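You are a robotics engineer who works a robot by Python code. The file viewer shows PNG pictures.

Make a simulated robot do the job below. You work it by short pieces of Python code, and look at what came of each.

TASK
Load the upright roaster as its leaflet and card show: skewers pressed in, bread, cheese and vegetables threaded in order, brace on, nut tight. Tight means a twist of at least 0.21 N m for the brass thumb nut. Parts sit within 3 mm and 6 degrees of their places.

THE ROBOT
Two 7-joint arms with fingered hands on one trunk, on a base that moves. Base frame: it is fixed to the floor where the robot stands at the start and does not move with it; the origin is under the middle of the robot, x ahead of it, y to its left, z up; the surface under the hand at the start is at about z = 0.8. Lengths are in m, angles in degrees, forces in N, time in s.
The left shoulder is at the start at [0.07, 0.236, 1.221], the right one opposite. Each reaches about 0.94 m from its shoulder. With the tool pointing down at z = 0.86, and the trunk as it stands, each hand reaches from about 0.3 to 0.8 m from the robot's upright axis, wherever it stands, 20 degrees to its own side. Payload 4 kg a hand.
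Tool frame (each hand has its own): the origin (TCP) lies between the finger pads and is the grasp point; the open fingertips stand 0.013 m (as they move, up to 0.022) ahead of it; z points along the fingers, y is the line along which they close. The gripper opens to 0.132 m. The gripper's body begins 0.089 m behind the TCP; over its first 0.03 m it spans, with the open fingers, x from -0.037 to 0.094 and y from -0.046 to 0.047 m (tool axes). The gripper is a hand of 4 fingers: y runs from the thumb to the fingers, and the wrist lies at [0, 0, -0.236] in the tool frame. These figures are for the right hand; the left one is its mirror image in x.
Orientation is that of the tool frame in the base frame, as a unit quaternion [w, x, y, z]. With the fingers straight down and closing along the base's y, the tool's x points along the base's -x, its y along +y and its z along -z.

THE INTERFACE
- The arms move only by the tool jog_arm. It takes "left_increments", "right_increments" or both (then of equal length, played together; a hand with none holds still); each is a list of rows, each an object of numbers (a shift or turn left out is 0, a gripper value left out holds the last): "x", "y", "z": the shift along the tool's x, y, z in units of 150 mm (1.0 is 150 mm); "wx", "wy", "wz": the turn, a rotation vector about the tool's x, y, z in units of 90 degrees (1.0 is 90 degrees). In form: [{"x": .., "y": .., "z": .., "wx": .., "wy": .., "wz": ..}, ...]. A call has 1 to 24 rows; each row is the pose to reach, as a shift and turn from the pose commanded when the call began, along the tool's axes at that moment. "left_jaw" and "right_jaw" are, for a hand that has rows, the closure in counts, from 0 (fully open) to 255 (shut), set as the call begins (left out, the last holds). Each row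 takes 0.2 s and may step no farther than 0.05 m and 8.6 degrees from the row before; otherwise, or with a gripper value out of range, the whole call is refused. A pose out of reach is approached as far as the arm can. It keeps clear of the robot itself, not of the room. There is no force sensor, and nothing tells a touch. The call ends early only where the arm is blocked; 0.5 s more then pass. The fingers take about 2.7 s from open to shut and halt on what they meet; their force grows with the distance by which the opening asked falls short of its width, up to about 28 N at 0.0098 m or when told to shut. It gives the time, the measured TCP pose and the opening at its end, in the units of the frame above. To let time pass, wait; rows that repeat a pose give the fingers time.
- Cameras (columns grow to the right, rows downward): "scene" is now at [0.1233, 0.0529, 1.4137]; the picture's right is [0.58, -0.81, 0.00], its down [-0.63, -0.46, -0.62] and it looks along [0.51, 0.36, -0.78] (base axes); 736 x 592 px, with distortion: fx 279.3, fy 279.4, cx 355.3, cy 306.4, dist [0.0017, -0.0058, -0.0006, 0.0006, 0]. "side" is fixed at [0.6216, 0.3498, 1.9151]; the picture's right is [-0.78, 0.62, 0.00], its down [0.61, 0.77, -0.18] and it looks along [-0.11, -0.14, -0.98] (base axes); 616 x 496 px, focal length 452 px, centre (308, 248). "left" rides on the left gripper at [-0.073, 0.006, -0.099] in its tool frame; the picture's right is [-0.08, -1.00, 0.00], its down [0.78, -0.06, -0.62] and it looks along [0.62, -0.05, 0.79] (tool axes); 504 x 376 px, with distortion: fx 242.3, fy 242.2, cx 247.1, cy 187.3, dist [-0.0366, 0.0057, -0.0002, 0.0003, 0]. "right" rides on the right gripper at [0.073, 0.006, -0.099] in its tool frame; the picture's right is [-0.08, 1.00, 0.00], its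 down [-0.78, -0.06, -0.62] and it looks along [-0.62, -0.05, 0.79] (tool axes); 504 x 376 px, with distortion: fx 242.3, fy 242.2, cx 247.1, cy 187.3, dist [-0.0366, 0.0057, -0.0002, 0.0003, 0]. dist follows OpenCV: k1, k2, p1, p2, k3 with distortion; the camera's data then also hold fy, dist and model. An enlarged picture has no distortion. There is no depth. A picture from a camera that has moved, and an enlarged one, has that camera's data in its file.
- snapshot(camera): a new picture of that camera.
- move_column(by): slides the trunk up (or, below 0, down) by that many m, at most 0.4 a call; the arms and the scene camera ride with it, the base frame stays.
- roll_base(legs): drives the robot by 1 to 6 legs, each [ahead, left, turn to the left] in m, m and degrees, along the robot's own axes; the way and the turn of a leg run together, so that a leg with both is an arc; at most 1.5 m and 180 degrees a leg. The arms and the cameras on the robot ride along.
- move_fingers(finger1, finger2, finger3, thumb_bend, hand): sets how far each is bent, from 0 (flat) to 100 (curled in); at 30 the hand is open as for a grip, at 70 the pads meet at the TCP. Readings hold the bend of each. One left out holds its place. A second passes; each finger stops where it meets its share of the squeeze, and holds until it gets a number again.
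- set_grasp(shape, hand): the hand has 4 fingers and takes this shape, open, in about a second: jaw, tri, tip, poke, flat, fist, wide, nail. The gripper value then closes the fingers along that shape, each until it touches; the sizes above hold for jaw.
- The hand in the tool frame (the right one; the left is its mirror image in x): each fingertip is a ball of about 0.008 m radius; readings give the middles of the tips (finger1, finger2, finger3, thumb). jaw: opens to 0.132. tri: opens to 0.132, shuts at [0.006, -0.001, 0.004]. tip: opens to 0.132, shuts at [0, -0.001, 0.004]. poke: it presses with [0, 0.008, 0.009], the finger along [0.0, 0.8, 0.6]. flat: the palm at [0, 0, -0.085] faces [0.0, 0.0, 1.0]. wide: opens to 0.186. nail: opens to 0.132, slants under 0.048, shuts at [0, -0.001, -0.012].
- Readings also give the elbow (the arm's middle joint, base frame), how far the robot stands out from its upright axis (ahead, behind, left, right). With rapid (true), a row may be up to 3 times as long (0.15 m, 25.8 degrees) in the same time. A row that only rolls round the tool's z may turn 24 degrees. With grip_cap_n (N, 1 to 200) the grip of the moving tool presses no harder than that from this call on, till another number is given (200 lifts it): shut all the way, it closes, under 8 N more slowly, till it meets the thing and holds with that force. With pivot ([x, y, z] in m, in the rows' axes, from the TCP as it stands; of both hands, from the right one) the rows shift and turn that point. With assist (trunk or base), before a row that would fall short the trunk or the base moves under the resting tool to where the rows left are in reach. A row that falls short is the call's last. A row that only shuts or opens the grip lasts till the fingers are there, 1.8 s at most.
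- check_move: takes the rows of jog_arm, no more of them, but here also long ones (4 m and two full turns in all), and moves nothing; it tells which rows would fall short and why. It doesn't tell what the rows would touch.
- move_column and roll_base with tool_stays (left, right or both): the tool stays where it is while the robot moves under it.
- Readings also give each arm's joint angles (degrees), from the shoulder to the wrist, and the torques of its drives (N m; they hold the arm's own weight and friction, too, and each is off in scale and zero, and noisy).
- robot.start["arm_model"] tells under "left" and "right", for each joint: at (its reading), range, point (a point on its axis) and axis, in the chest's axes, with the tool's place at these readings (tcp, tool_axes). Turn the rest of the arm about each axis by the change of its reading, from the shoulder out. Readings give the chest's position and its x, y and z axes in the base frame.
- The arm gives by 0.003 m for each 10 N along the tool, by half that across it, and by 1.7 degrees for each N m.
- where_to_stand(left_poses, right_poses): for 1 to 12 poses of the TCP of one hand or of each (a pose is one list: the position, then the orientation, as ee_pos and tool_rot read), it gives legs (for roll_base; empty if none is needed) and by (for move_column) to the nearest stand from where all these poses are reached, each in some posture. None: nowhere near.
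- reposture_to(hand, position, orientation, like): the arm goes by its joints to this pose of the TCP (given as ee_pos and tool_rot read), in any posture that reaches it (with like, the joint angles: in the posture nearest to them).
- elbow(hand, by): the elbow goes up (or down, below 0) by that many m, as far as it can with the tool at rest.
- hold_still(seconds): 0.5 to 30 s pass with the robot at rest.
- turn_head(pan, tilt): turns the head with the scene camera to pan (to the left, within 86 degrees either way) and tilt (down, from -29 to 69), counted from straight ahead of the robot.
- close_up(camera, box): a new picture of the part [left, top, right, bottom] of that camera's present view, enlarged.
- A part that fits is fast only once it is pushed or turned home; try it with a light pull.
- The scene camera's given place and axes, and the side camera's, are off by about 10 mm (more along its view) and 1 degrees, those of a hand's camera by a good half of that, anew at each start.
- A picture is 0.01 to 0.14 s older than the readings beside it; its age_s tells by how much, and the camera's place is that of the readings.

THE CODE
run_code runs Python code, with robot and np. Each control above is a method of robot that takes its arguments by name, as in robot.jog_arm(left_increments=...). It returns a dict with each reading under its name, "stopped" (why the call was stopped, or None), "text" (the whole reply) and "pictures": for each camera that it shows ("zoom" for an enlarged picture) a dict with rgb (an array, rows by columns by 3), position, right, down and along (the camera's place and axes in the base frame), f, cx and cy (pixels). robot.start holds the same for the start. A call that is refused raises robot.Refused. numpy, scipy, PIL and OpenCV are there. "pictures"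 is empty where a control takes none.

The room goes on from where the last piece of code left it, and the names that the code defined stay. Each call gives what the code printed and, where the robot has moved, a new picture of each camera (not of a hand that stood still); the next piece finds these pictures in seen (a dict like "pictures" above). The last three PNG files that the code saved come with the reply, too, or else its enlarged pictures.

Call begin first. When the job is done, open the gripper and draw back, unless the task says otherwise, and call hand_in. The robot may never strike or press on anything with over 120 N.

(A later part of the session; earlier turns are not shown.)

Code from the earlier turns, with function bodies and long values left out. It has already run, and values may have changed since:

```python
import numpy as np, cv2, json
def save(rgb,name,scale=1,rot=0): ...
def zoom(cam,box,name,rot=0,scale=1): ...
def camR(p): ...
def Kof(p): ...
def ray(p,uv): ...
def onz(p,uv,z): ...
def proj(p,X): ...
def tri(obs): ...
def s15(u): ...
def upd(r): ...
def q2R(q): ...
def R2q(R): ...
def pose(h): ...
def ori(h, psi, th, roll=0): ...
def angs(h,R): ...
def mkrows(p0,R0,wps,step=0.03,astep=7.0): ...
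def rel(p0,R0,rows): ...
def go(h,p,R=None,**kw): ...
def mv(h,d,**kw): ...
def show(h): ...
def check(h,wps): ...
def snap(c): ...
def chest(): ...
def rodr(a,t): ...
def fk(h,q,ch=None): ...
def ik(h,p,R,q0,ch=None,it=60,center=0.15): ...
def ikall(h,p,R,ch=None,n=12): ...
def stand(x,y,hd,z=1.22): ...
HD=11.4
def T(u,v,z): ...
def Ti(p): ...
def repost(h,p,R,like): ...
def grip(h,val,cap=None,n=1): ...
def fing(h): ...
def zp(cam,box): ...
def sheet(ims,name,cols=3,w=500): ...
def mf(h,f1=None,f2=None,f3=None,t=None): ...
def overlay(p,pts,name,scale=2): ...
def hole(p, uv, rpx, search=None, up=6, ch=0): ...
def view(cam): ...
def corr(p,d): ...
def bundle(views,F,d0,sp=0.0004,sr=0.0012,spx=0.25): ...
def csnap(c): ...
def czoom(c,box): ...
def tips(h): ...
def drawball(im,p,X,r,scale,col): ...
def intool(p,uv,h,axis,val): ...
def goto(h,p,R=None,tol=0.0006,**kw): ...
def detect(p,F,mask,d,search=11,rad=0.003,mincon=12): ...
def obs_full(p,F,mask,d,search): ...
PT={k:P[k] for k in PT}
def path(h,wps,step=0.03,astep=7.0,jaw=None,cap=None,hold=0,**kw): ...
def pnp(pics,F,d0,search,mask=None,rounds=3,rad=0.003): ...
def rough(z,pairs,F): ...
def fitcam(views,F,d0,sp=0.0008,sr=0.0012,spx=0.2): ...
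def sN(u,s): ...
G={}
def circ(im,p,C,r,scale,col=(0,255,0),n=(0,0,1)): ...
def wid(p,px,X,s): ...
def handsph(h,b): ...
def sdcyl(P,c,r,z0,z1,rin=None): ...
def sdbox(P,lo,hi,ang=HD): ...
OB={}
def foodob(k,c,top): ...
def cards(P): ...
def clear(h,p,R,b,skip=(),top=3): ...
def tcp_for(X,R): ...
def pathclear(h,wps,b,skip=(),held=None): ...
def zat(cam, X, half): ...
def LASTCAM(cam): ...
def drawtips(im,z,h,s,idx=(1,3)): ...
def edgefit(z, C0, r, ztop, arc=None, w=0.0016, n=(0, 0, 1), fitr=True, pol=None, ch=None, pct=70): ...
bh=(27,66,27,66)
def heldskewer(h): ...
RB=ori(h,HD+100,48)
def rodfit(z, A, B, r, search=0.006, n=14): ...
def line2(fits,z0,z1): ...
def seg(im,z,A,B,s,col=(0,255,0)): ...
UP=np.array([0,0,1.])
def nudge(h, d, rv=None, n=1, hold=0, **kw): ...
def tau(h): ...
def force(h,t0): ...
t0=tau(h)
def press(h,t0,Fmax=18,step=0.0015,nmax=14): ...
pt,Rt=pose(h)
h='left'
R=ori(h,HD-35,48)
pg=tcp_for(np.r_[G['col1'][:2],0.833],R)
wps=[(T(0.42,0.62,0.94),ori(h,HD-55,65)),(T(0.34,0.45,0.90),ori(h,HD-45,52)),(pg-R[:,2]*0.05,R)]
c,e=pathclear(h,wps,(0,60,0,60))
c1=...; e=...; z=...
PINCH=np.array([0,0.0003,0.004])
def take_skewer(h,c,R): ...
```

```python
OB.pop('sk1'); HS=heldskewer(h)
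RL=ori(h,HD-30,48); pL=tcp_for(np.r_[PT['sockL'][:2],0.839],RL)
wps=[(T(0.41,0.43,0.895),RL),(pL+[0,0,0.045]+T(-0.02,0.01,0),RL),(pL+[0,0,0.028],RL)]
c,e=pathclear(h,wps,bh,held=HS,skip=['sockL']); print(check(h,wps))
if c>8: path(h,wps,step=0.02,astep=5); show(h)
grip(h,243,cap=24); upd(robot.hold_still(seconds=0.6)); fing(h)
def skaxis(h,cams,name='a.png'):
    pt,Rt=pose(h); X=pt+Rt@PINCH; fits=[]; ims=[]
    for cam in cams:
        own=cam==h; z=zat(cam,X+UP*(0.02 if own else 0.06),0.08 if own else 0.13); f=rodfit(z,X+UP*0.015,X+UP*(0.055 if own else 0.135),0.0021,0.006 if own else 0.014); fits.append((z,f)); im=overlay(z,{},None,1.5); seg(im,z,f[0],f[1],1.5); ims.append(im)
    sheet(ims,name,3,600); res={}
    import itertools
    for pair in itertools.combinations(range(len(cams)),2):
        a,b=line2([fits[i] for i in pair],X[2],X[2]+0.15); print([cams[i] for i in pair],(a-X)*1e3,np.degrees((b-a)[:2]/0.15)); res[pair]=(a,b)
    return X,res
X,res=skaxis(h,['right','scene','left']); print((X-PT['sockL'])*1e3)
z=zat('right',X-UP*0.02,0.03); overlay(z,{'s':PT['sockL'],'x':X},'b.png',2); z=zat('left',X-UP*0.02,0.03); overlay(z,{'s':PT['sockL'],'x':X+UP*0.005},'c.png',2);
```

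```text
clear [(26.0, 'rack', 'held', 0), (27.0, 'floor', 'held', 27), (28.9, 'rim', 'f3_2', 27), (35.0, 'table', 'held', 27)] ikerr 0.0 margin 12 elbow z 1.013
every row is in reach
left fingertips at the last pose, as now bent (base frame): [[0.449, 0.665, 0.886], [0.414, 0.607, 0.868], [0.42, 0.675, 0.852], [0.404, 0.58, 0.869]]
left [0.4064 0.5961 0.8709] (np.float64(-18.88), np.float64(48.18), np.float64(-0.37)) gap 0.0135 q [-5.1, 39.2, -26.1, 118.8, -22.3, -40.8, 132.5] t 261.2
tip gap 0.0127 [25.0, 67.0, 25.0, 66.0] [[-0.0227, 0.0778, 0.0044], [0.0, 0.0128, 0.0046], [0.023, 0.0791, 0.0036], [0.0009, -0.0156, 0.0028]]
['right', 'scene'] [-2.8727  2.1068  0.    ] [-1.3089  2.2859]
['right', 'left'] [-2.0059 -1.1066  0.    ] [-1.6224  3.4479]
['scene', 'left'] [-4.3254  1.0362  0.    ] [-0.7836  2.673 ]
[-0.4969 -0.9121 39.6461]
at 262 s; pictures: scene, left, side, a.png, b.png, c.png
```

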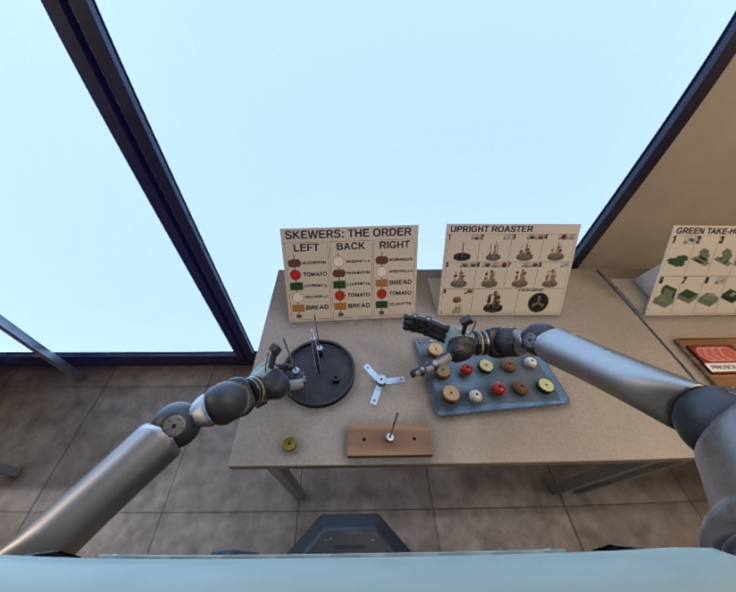

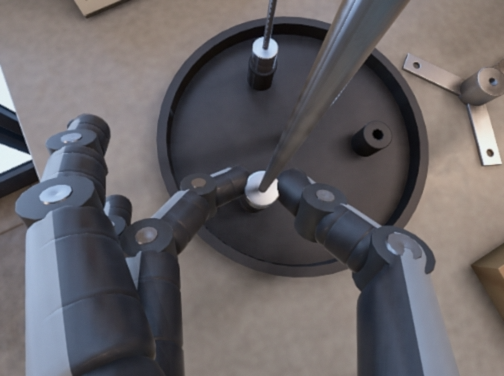

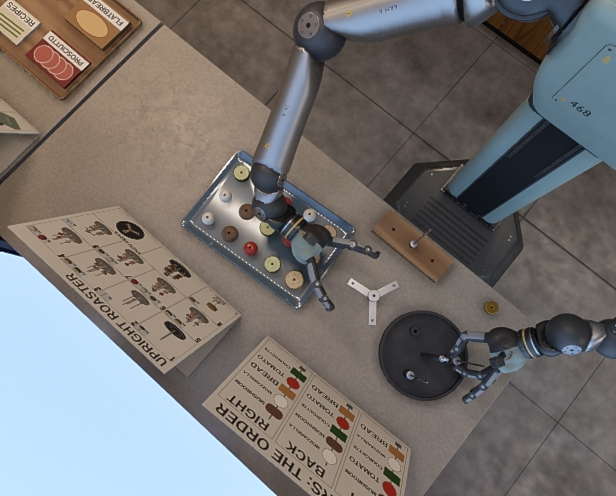

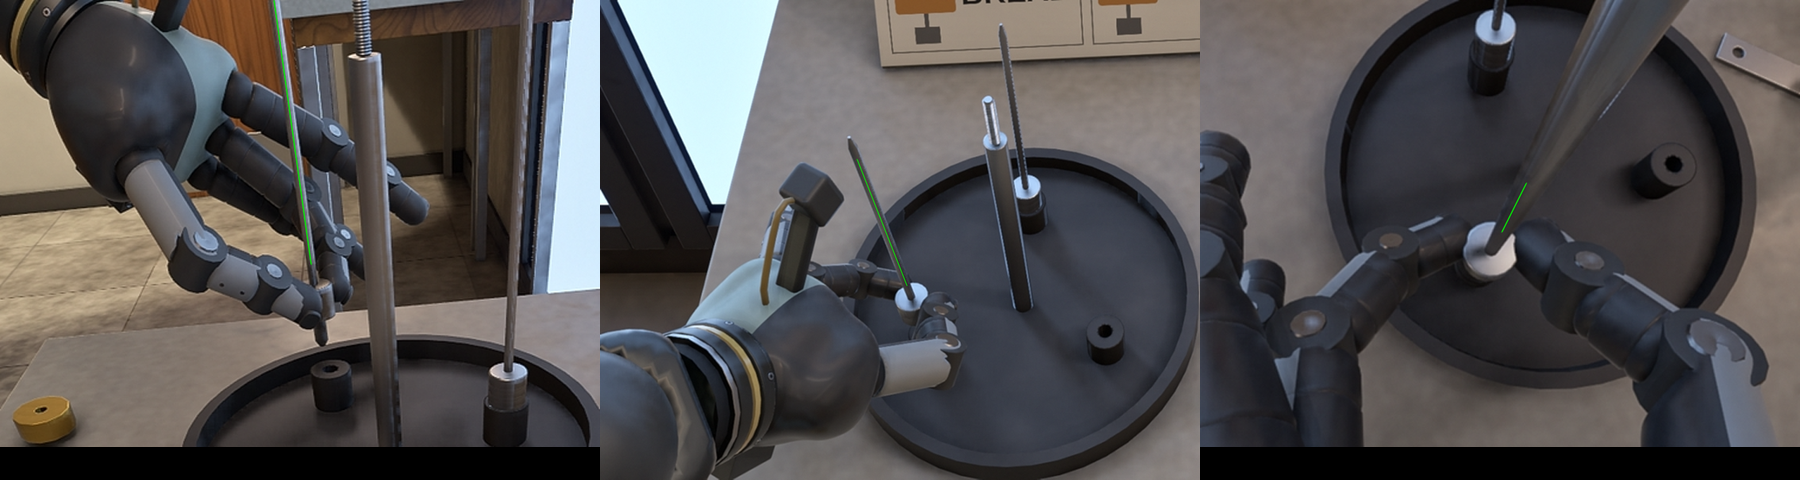

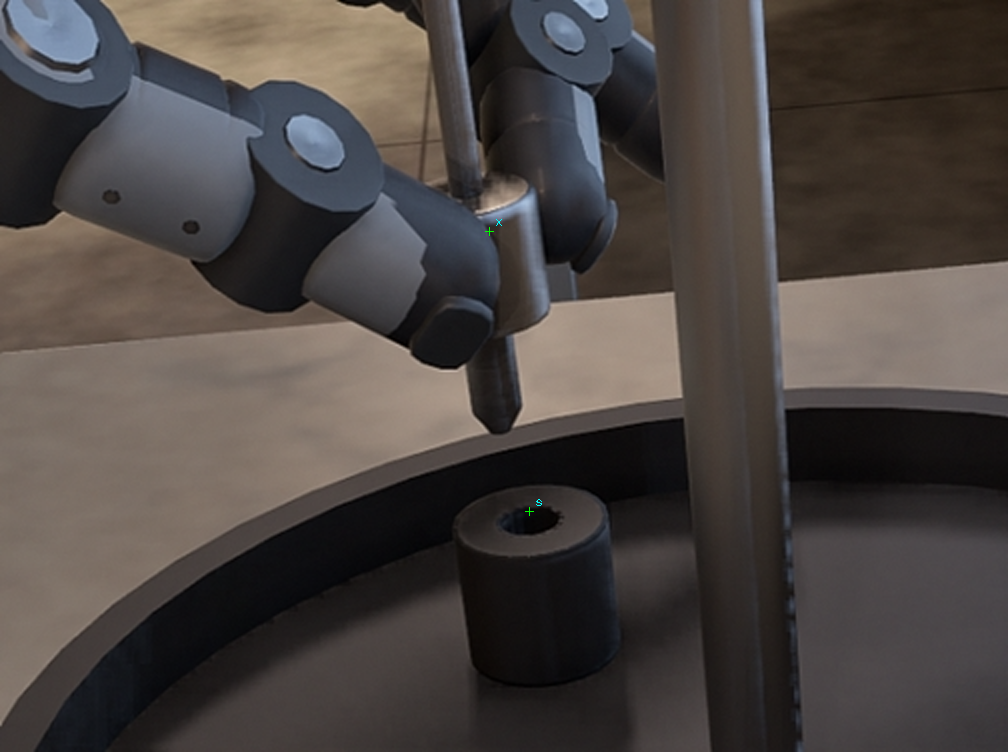

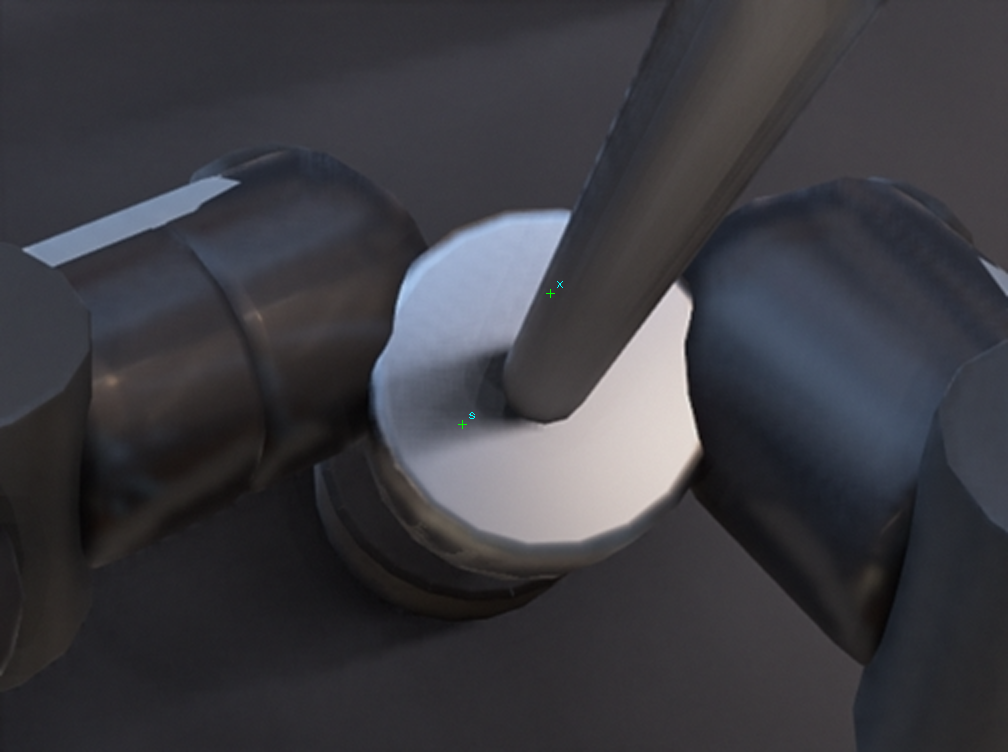

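```python
nudge(h,[0.0033,-0.0010,-0.004],rv=np.array([2.4,1.2,0]),n=2,hold=1); upd(robot.hold_still(seconds=0.5))
X,res=skaxis(h,['right','scene']); a,b=res[(0,1)]; print('axis - socket',(a-PT['sockL'])*1e3)
z=zat('right',X-UP*0.02,0.03); overlay(z,{'s':PT['sockL'],'x':X},'b.png',2); z=zat('scene',X-UP*0.02,0.03); overlay(z,{'s':PT['sockL'],'x':X},'c.png',1.5);
```

```text
['right', 'scene'] [-2.9857  1.5333  0.    ] [ 0.1045 -0.2159]
axis - socket [-0.0476  0.8323 34.9518]
at 264 s; pictures: scene, left, side, a.png, b.png, c.png
```

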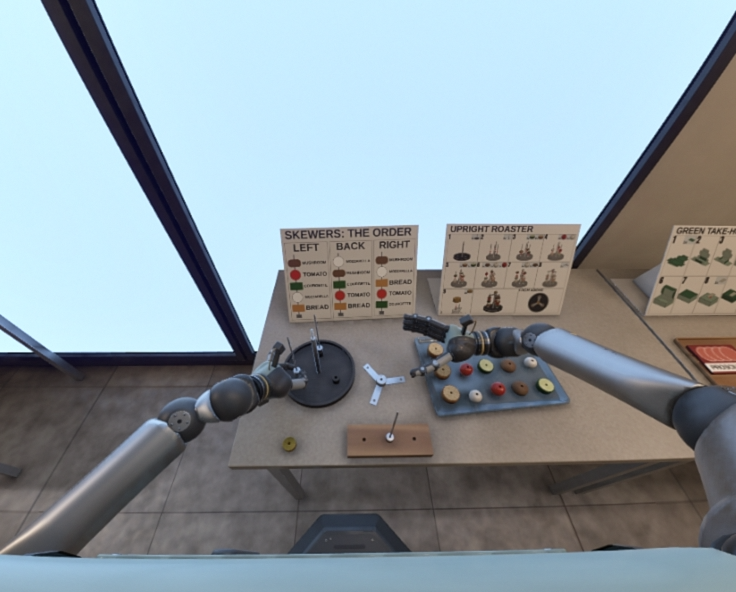

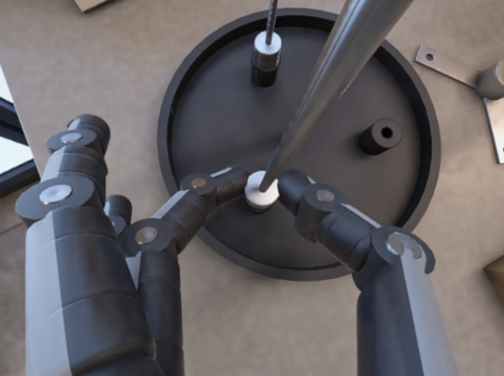

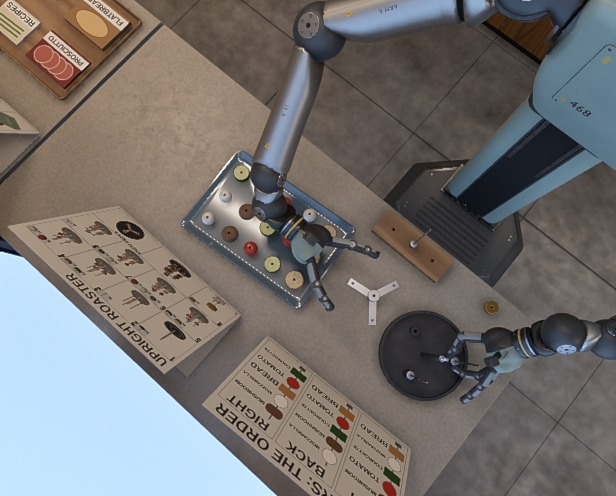

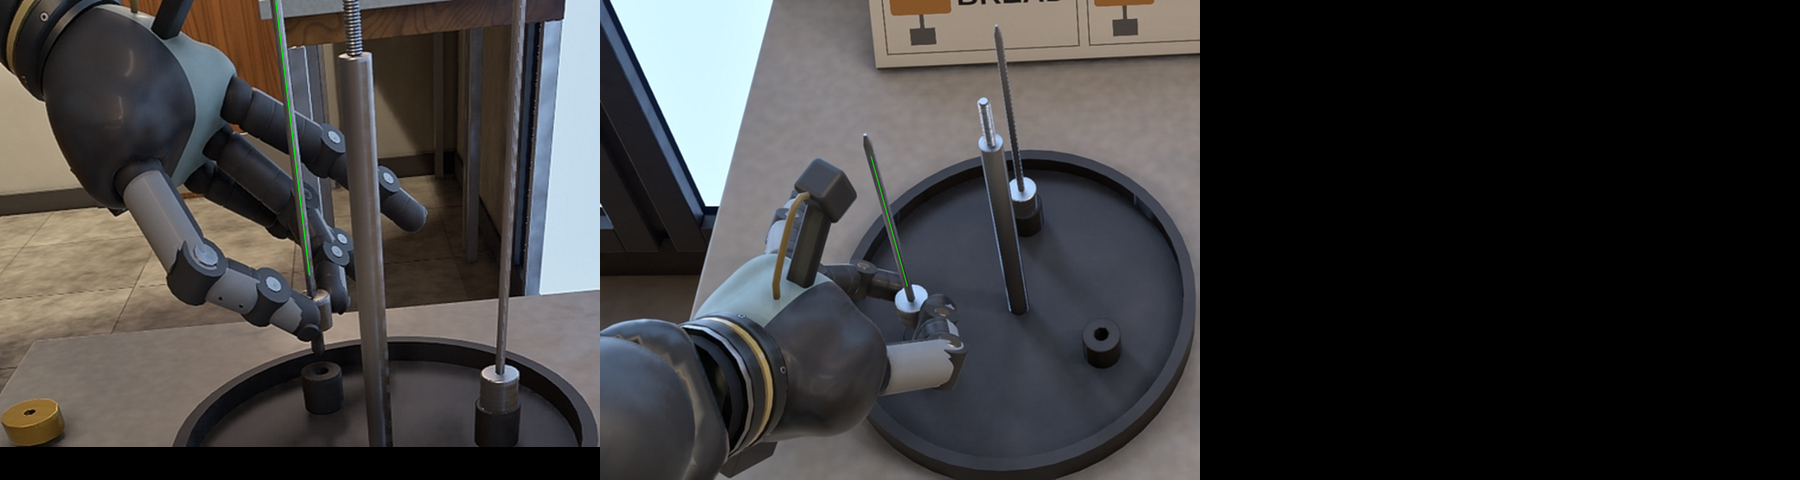

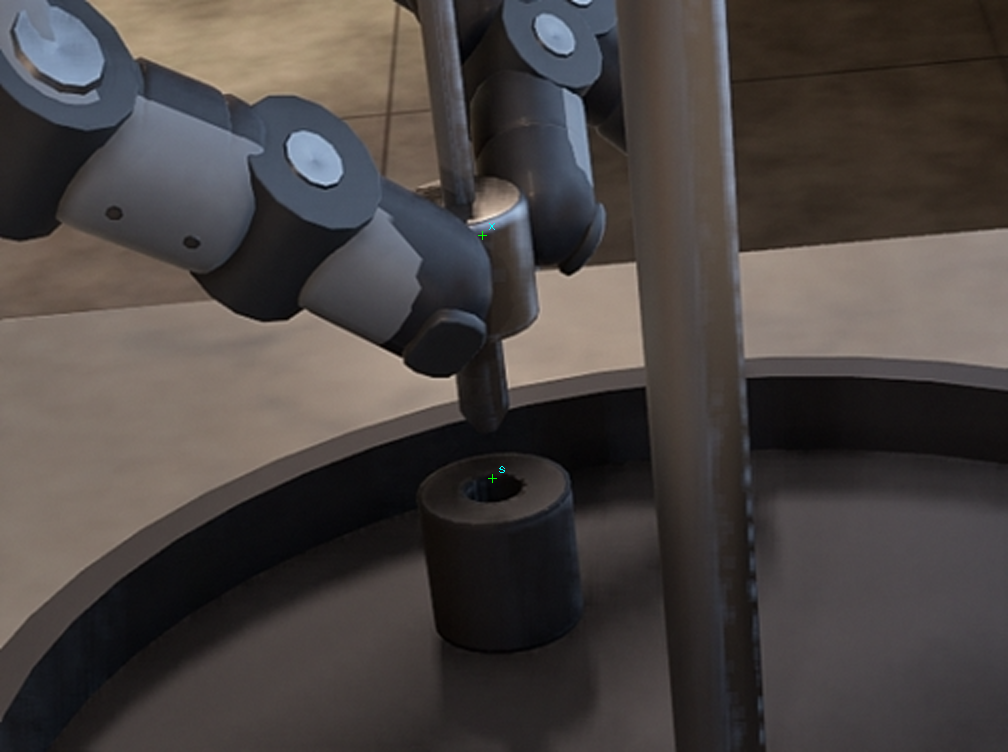

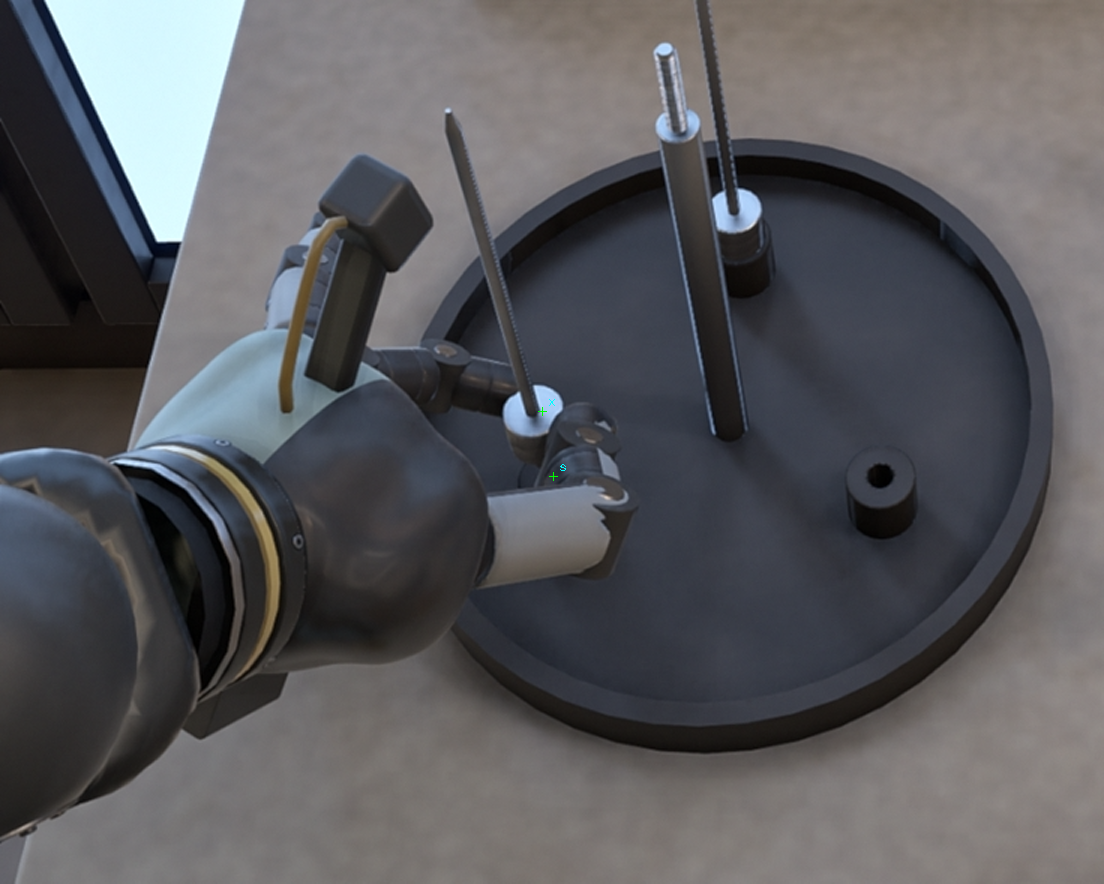

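```python
def anchor(z,refs,rad=0.0038,search=0.003):
    dd=[]
    for X in refs:
        dep=(X-z['position'])@z['along']; uv=proj(z,X); hh=hole(z,uv,rad*z['f']/dep,search*z['f']/dep)
        if hh and hh['err']<0.08: dd.append(hh['uv']-uv); print('  ref off mm',(hh['uv']-uv)*dep/z['f']*1e3,round(hh['err'],3))
    q=dict(z)
    if dd: m=np.mean(dd,0); q['cx']=z['cx']+m[0]; q['cy']=z['cy']+m[1]
    return q
zs_=anchor(zat('scene',X+UP*0.04,0.13),[PT['sockR']]); zr_=zat('right',X+UP*0.04,0.15)
fits=[(zz,rodfit(zz,X+UP*0.015,X+UP*0.125,0.0021,0.01)) for zz in (zs_,zr_)]
a,b=line2(fits,0.83,0.98); off=a-PT['sockL']; print(off*1e3)
print(nudge(h,[-off[0]+0.0002,-off[1],-0.004],n=2,hold=1)*1e3); t0=tau(h)
ims=[zat('right',PT['sockL']+UP*0.012,0.03)['rgb']]
for dz in (0.004,0.004,0.004):
    nudge(h,[0,0,-dz],n=3,hold=1); F=force(h,t0); print(pose(h)[0],np.round(F,1)); ims.append(zat('right',PT['sockL']+UP*0.012,0.03)['rgb'])
    if F[2]>4: break
sheet(ims,'a.png',2,700)
```

```text
ref off mm [0.0018 0.3377] 0.015
[-0.1689  0.7734  1.4112]
[-0.1 -0.6 -4.8]
[0.4092 0.5965 0.8587] [ 2.6 -1.1 -1.7]
[0.4108 0.5965 0.8544] [ 0.6 -0.  -0. ]
[0.4101 0.5948 0.8517] [ 1.1 -0.5 -0.3]
at 267 s; pictures: scene, left, side, a.png
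```

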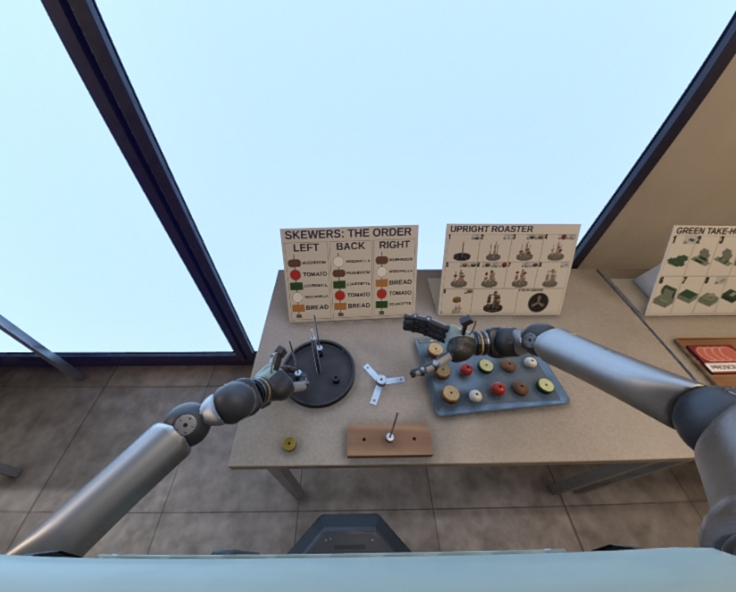

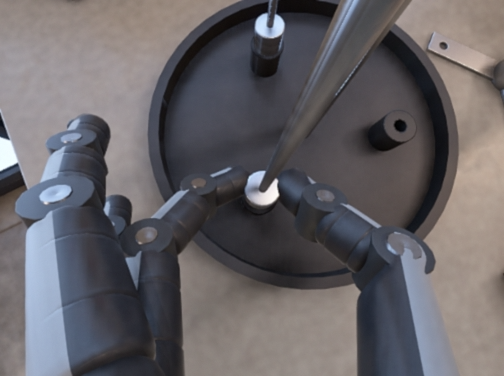

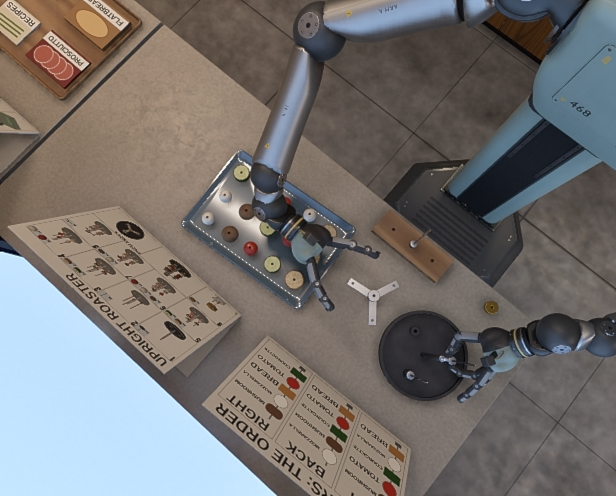

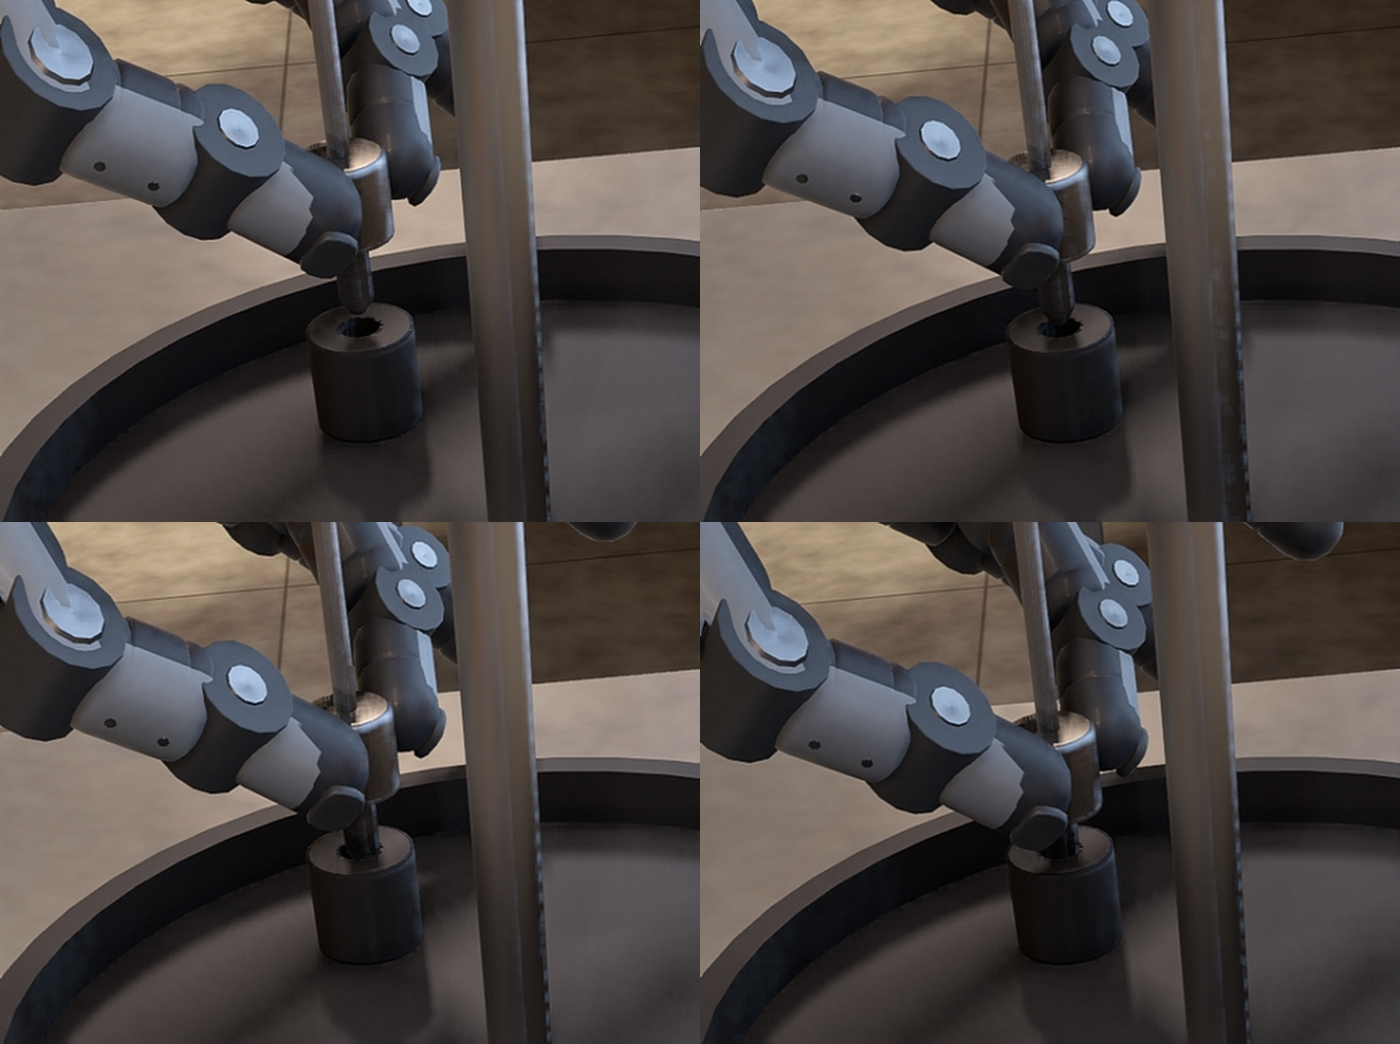

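```python
def seat(h,t0,obs,sock):
    nudge(h,[0,0,-0.005],n=3,hold=1); print(pose(h)[0],np.round(force(h,t0),1))
    c=press(h,t0,17,nmax=16); ims=[zat(obs,sock+UP*0.012,0.03)['rgb']]
    F=force(h,t0); up=0
    while F[2]>3 and up<0.016:
        d=0.003 if F[2]>8 else 0.0015; nudge(h,[0,0,d],n=1,hold=1); up+=d; F=force(h,t0); print('  up',round(up*1e3,1),pose(h)[0],np.round(F,1))
    for i in range(5):
        nudge(h,[0,0,0.001],n=1,hold=1); up+=0.001; F=force(h,t0); print('  pull',round(up*1e3,1),pose(h)[0],np.round(F,1))
        if F[2]<-3: break
    ims.append(zat(obs,sock+UP*0.012,0.03)['rgb']); sheet(ims,'a.png',2,750); return up
up=seat(h,t0,'right',PT['sockL']); fing(h)
```

```text
[0.4107 0.5946 0.8464] [-0.8  1.5  1.4]
  dn 1.5 [0.41   0.5949 0.845 ] F [-0.   0.2  0.6]
  dn 3.0 [0.4092 0.5953 0.8424] F [-0.   0.9  0.2]
  dn 4.5 [0.4102 0.595  0.8414] F [0.1 0.7 0.6]
  dn 6.0 [0.4101 0.5947 0.8412] F [-2.3  1.6  4.7]
  dn 7.5 [0.41   0.5947 0.8411] F [-1.1  1.5  5.9]
  dn 9.0 [0.4103 0.5946 0.8407] F [-5.8  2.1 11.4]
  dn 10.5 [0.4103 0.5949 0.8403] F [-0.2 -0.   9.1]
  dn 12.0 [0.4102 0.5949 0.8401] F [-1.9  1.5 12.4]
  dn 13.5 [0.4102 0.5949 0.84  ] F [-3.8  2.3 16.4]
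  dn 15.0 [0.4106 0.5951 0.8413] F [-1.5  1.9 15.8]
  dn 16.5 [0.4142 0.594  0.8358] F [ 8.1 -1.   9.1]
  dn 18.0 [0.4144 0.5939 0.8355] F [ 7.4 -1.8 11.6]
  dn 19.5 [0.4151 0.5925 0.8353] F [12.  -3.9  9.9]
  dn 21.0 [0.4148 0.5923 0.8328] F [13.1 -4.7 12.1]
  dn 22.5 [0.4148 0.5922 0.8324] F [13.  -3.5 14.7]
  dn 24.0 [0.4162 0.5914 0.8321] F [11.1 -2.5 17.3]
  up 3.0 [0.4162 0.5914 0.8324] [14.6 -3.9  9.3]
  up 6.0 [0.416  0.5919 0.8338] [13.  -2.1  5.6]
  up 7.5 [0.4159 0.5922 0.834 ] [13.3 -3.4  3.5]
  up 9.0 [0.4158 0.592  0.8343] [10.  -1.2  4.6]
  up 10.5 [0.4159 0.5927 0.8352] [16.6 -3.6 -2.3]
  pull 11.5 [0.4141 0.594  0.8338] [12.2 -2.4 -1.4]
  pull 12.5 [0.4129 0.5933 0.8353] [ 9.4 -2.2 -0.2]
  pull 13.5 [0.4128 0.5935 0.8357] [10.6 -2.2 -2.8]
  pull 14.5 [0.4122 0.5937 0.8343] [ 5.9 -1.  -0.6]
  pull 15.5 [0.4121 0.5941 0.8346] [10.  -2.3 -4.7]
tip gap 0.0079 [23.0, 69.0, 23.0, 67.0] [[-0.0235, 0.0809, 0.0017], [-0.0003, 0.0106, 0.0052], [0.0229, 0.0813, 0.0024], [-0.0002, -0.0123, 0.003]]
at 285 s; pictures: scene, left, side, a.png
```

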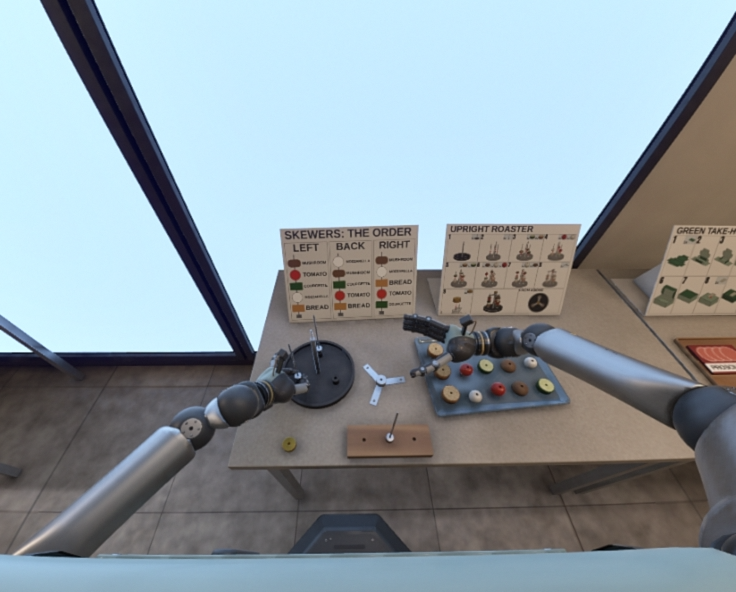

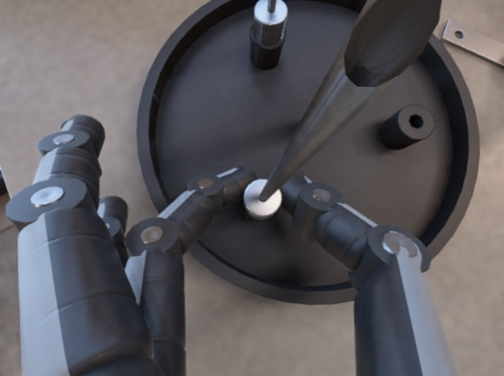

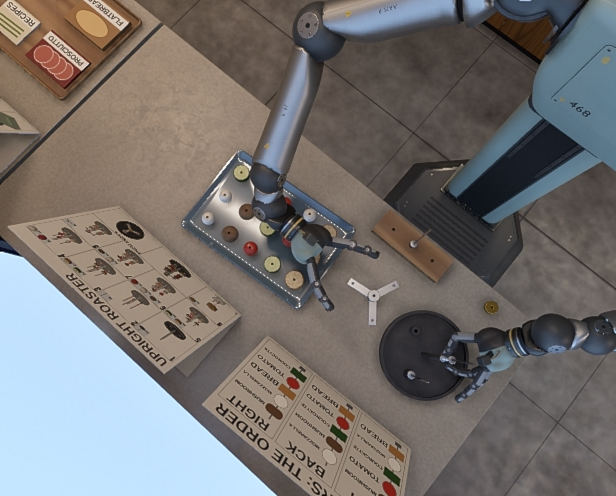

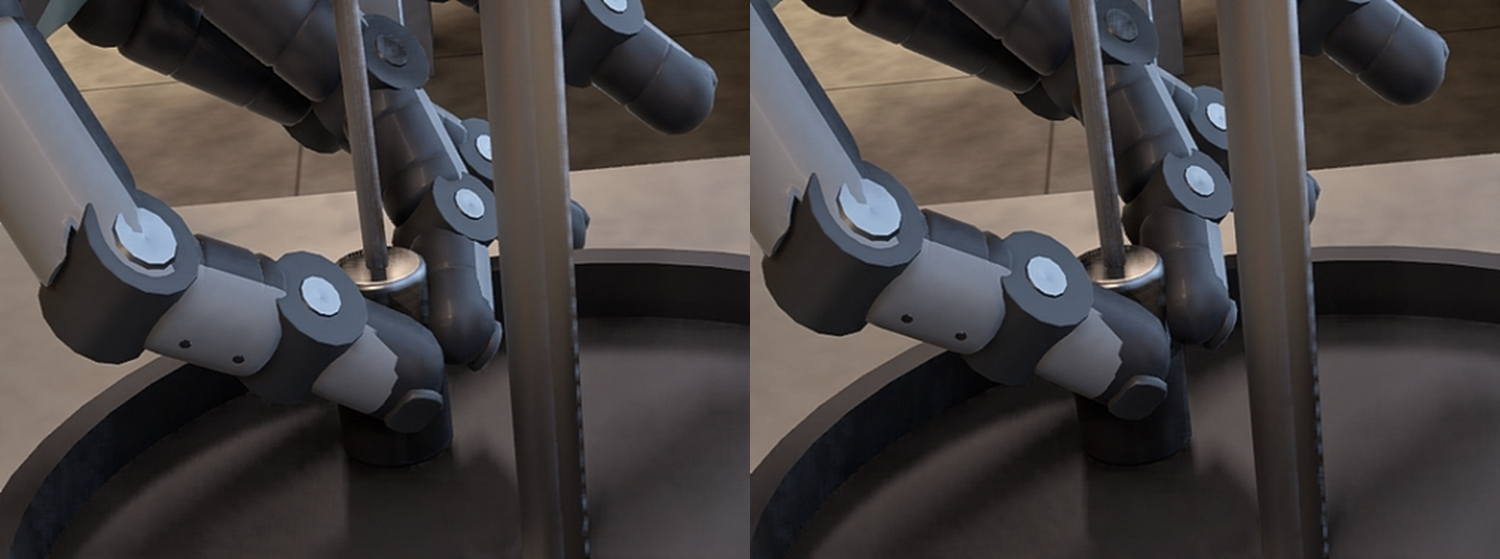

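```python
grip(h,190,cap=7); upd(robot.hold_still(seconds=1.0)); fing(h); show(h)
pt,Rt=pose(h); hz=Rt[:,2].copy(); hz[2]=0; hz/=np.linalg.norm(hz)
nudge(h,-hz*0.022+UP*0.018,n=4); 
z=zat(h,np.r_[PT['sockL'][:2],0.844],0.04); cL,rr,e=edgefit(z,PT['sockL'],0.0085,0.844,w=0.003,pol=-1); print((cL-PT['sockL'])*1e3,rr,e)
im=overlay(z,{},None,2); circ(im,z,cL,rr,2); drawtips(im,z,h,2); save(im,'a.png')
z=zat('right',PT['sockL']+UP*0.085,0.14); overlay(z,{'t':np.r_[PT['sockL'][:2],0.994],'s':PT['sockL'],'R':PT['sockR'],'B':np.r_[PT['sockB'][:2],0.994]},'b.png',2)
z=zat('right',PT['sockL']+UP*0.012,0.03); save(z['rgb'],'c.png',1.5)
```

```text
tip gap 0.0337 [1.0, 60.0, 1.0, 60.0] [[-0.0228, 0.1021, -0.0117], [-0.0003, 0.0253, 0.005], [0.0234, 0.1026, -0.0114], [0.0001, -0.0275, 0.0037]]
left [0.4101 0.596  0.8378] (np.float64(-19.16), np.float64(46.15), np.float64(-2.05)) gap 0.0337 q [-4.1, 37.0, -29.4, 113.8, -17.9, -41.0, 126.7] t 288.1
[-1.423  -0.0511 15.4112] 0.008537605008813292 0.1141107534263896
at 289 s; pictures: scene, left, side, a.png, b.png, c.png
```

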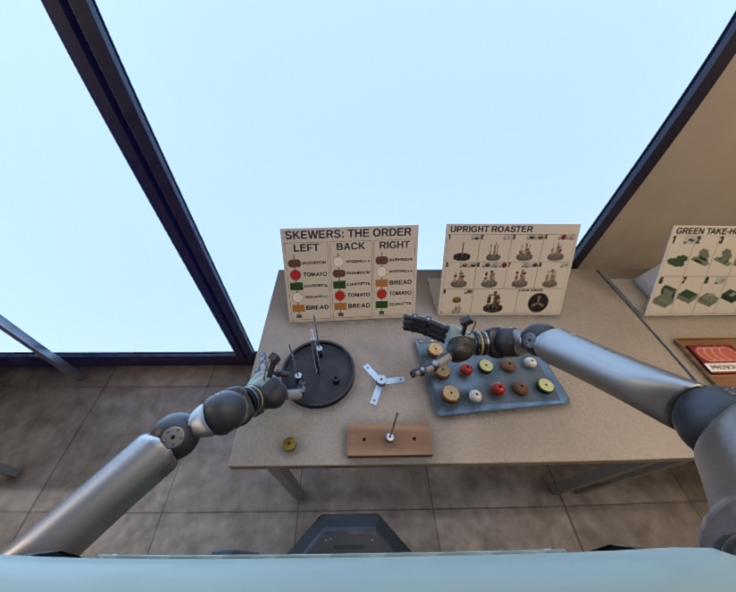

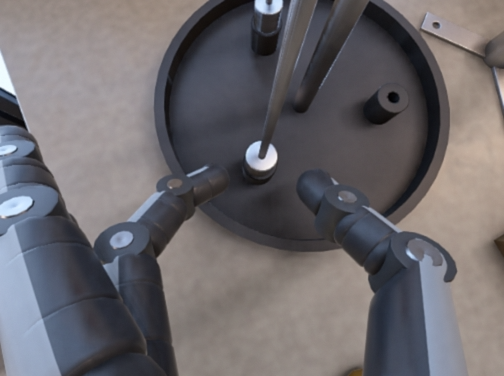

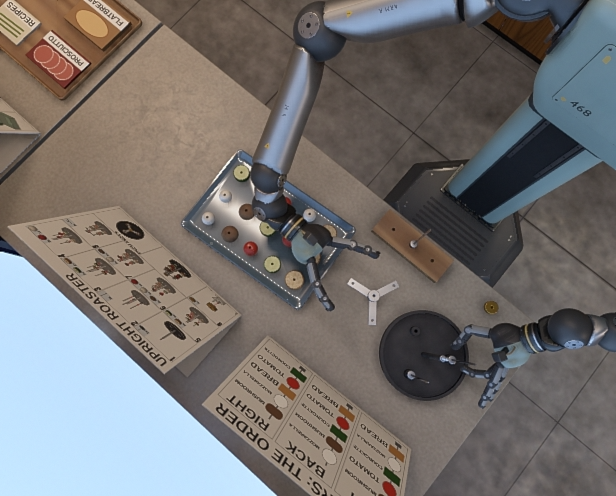

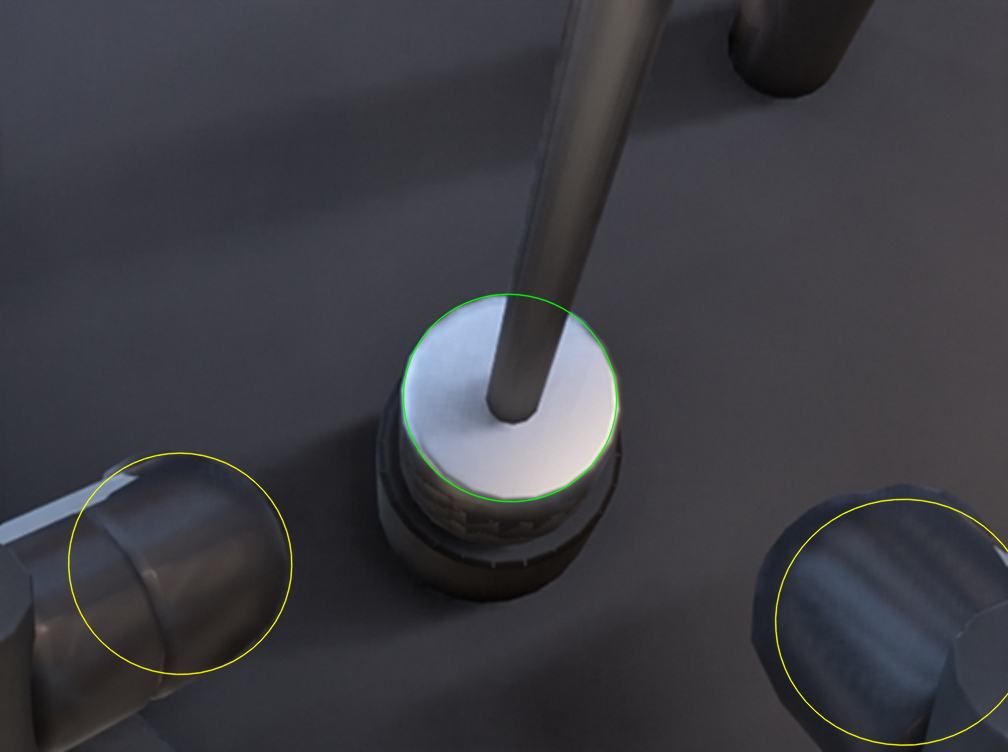

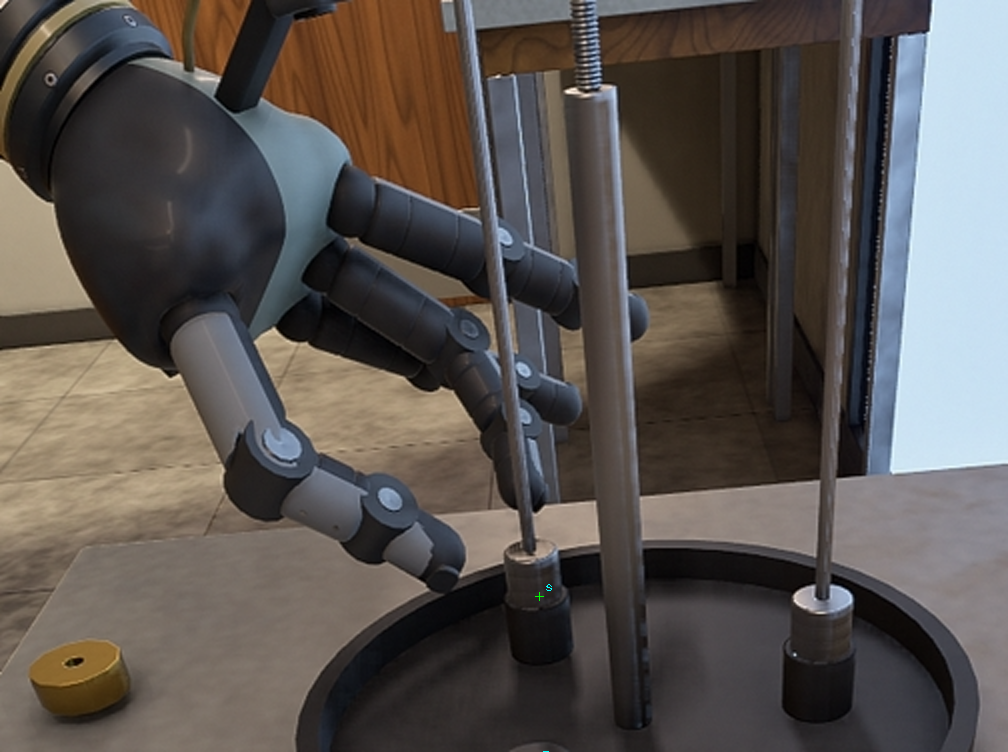

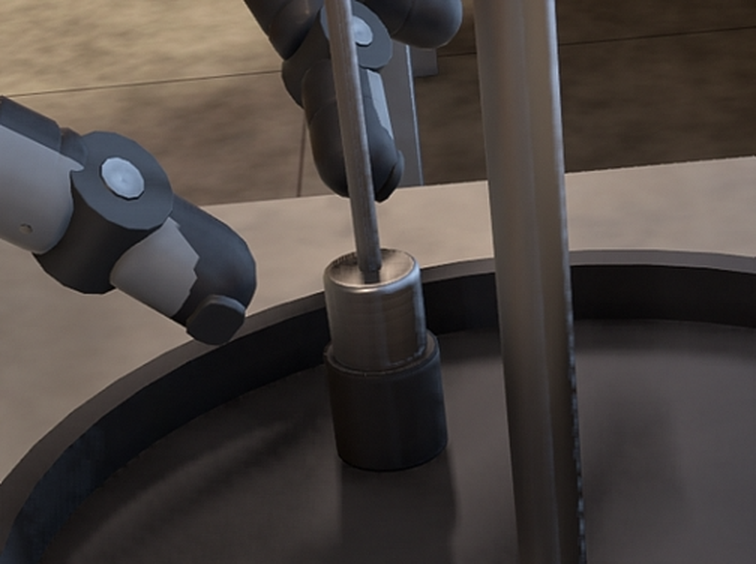

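```python
c=cL; pg=tcp_for(np.r_[c[:2],0.8385],RL)-hz*0.0015
go(h,pg+[0,0,0.002],RL,step=0.01); grip(h,207,cap=7)
for it in range(3):
    z=zat(h,c,0.035); cc,rr,e=edgefit(z,c,0.0085,0.844,w=0.002,pol=-1); pt,Rt=pose(h); dd=cc-(pt+Rt@PINCH)-hz*0.0015; dd[2]-=0.0055; print('collar - pinch',dd*1e3,round(rr*1e3,2),e); c=cc
    if np.hypot(*dd[:2])<0.0007 and abs(dd[2])<0.001: break
    nudge(h,dd,n=1,hold=1)
t0=tau(h); ims=[overlay(z,{},None,1)]
grip(h,240,cap=7); upd(robot.hold_still(seconds=0.8)); fing(h); print(force(h,t0))
grip(h,243,cap=24); upd(robot.hold_still(seconds=0.6)); fing(h); print(force(h,t0))
ims+=[zat(h,c,0.035)['rgb'],zat('right',PT['sockL']+UP*0.012,0.03)['rgb']]
for i in range(4):
    nudge(h,[0,0,0.001],n=1,hold=1); F=force(h,t0); print('  pull',i+1,pose(h)[0],np.round(F,1))
    if F[2]<-3.5: break
ims+=[zat('right',PT['sockL']+UP*0.012,0.03)['rgb']]; sheet(ims,'a.png',2,700)
```

```text
collar - pinch [-1.2523  0.6941 -0.0275] 8.47 0.1001870905557173
collar - pinch [ 0.253  -1.0212 -0.5275] 8.52 0.0858071955010184
collar - pinch [-1.4207  0.6723 -0.5275] 8.58 0.09816938799541657
tip gap 0.0143 [21.0, 66.0, 21.0, 66.0] [[-0.0229, 0.0832, 0.0022], [0.0005, 0.0145, 0.0054], [0.0235, 0.0833, 0.0016], [-0.0005, -0.0152, 0.0034]]
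[ 2.3656  0.3597 -2.0186]
tip gap 0.0135 [26.0, 67.0, 26.0, 66.0] [[-0.0227, 0.0775, 0.0036], [-0.0005, 0.0129, 0.0056], [0.0223, 0.0781, 0.0044], [0.0011, -0.0143, 0.0027]]
[-2.4726  2.1395  2.2338]
  pull 1 [0.4028 0.5985 0.8405] [-0.8  1.7 -2. ]
  pull 2 [0.4028 0.5985 0.8408] [-0.9  1.5 -5.8]
at 298 s; pictures: scene, left, side, a.png
```

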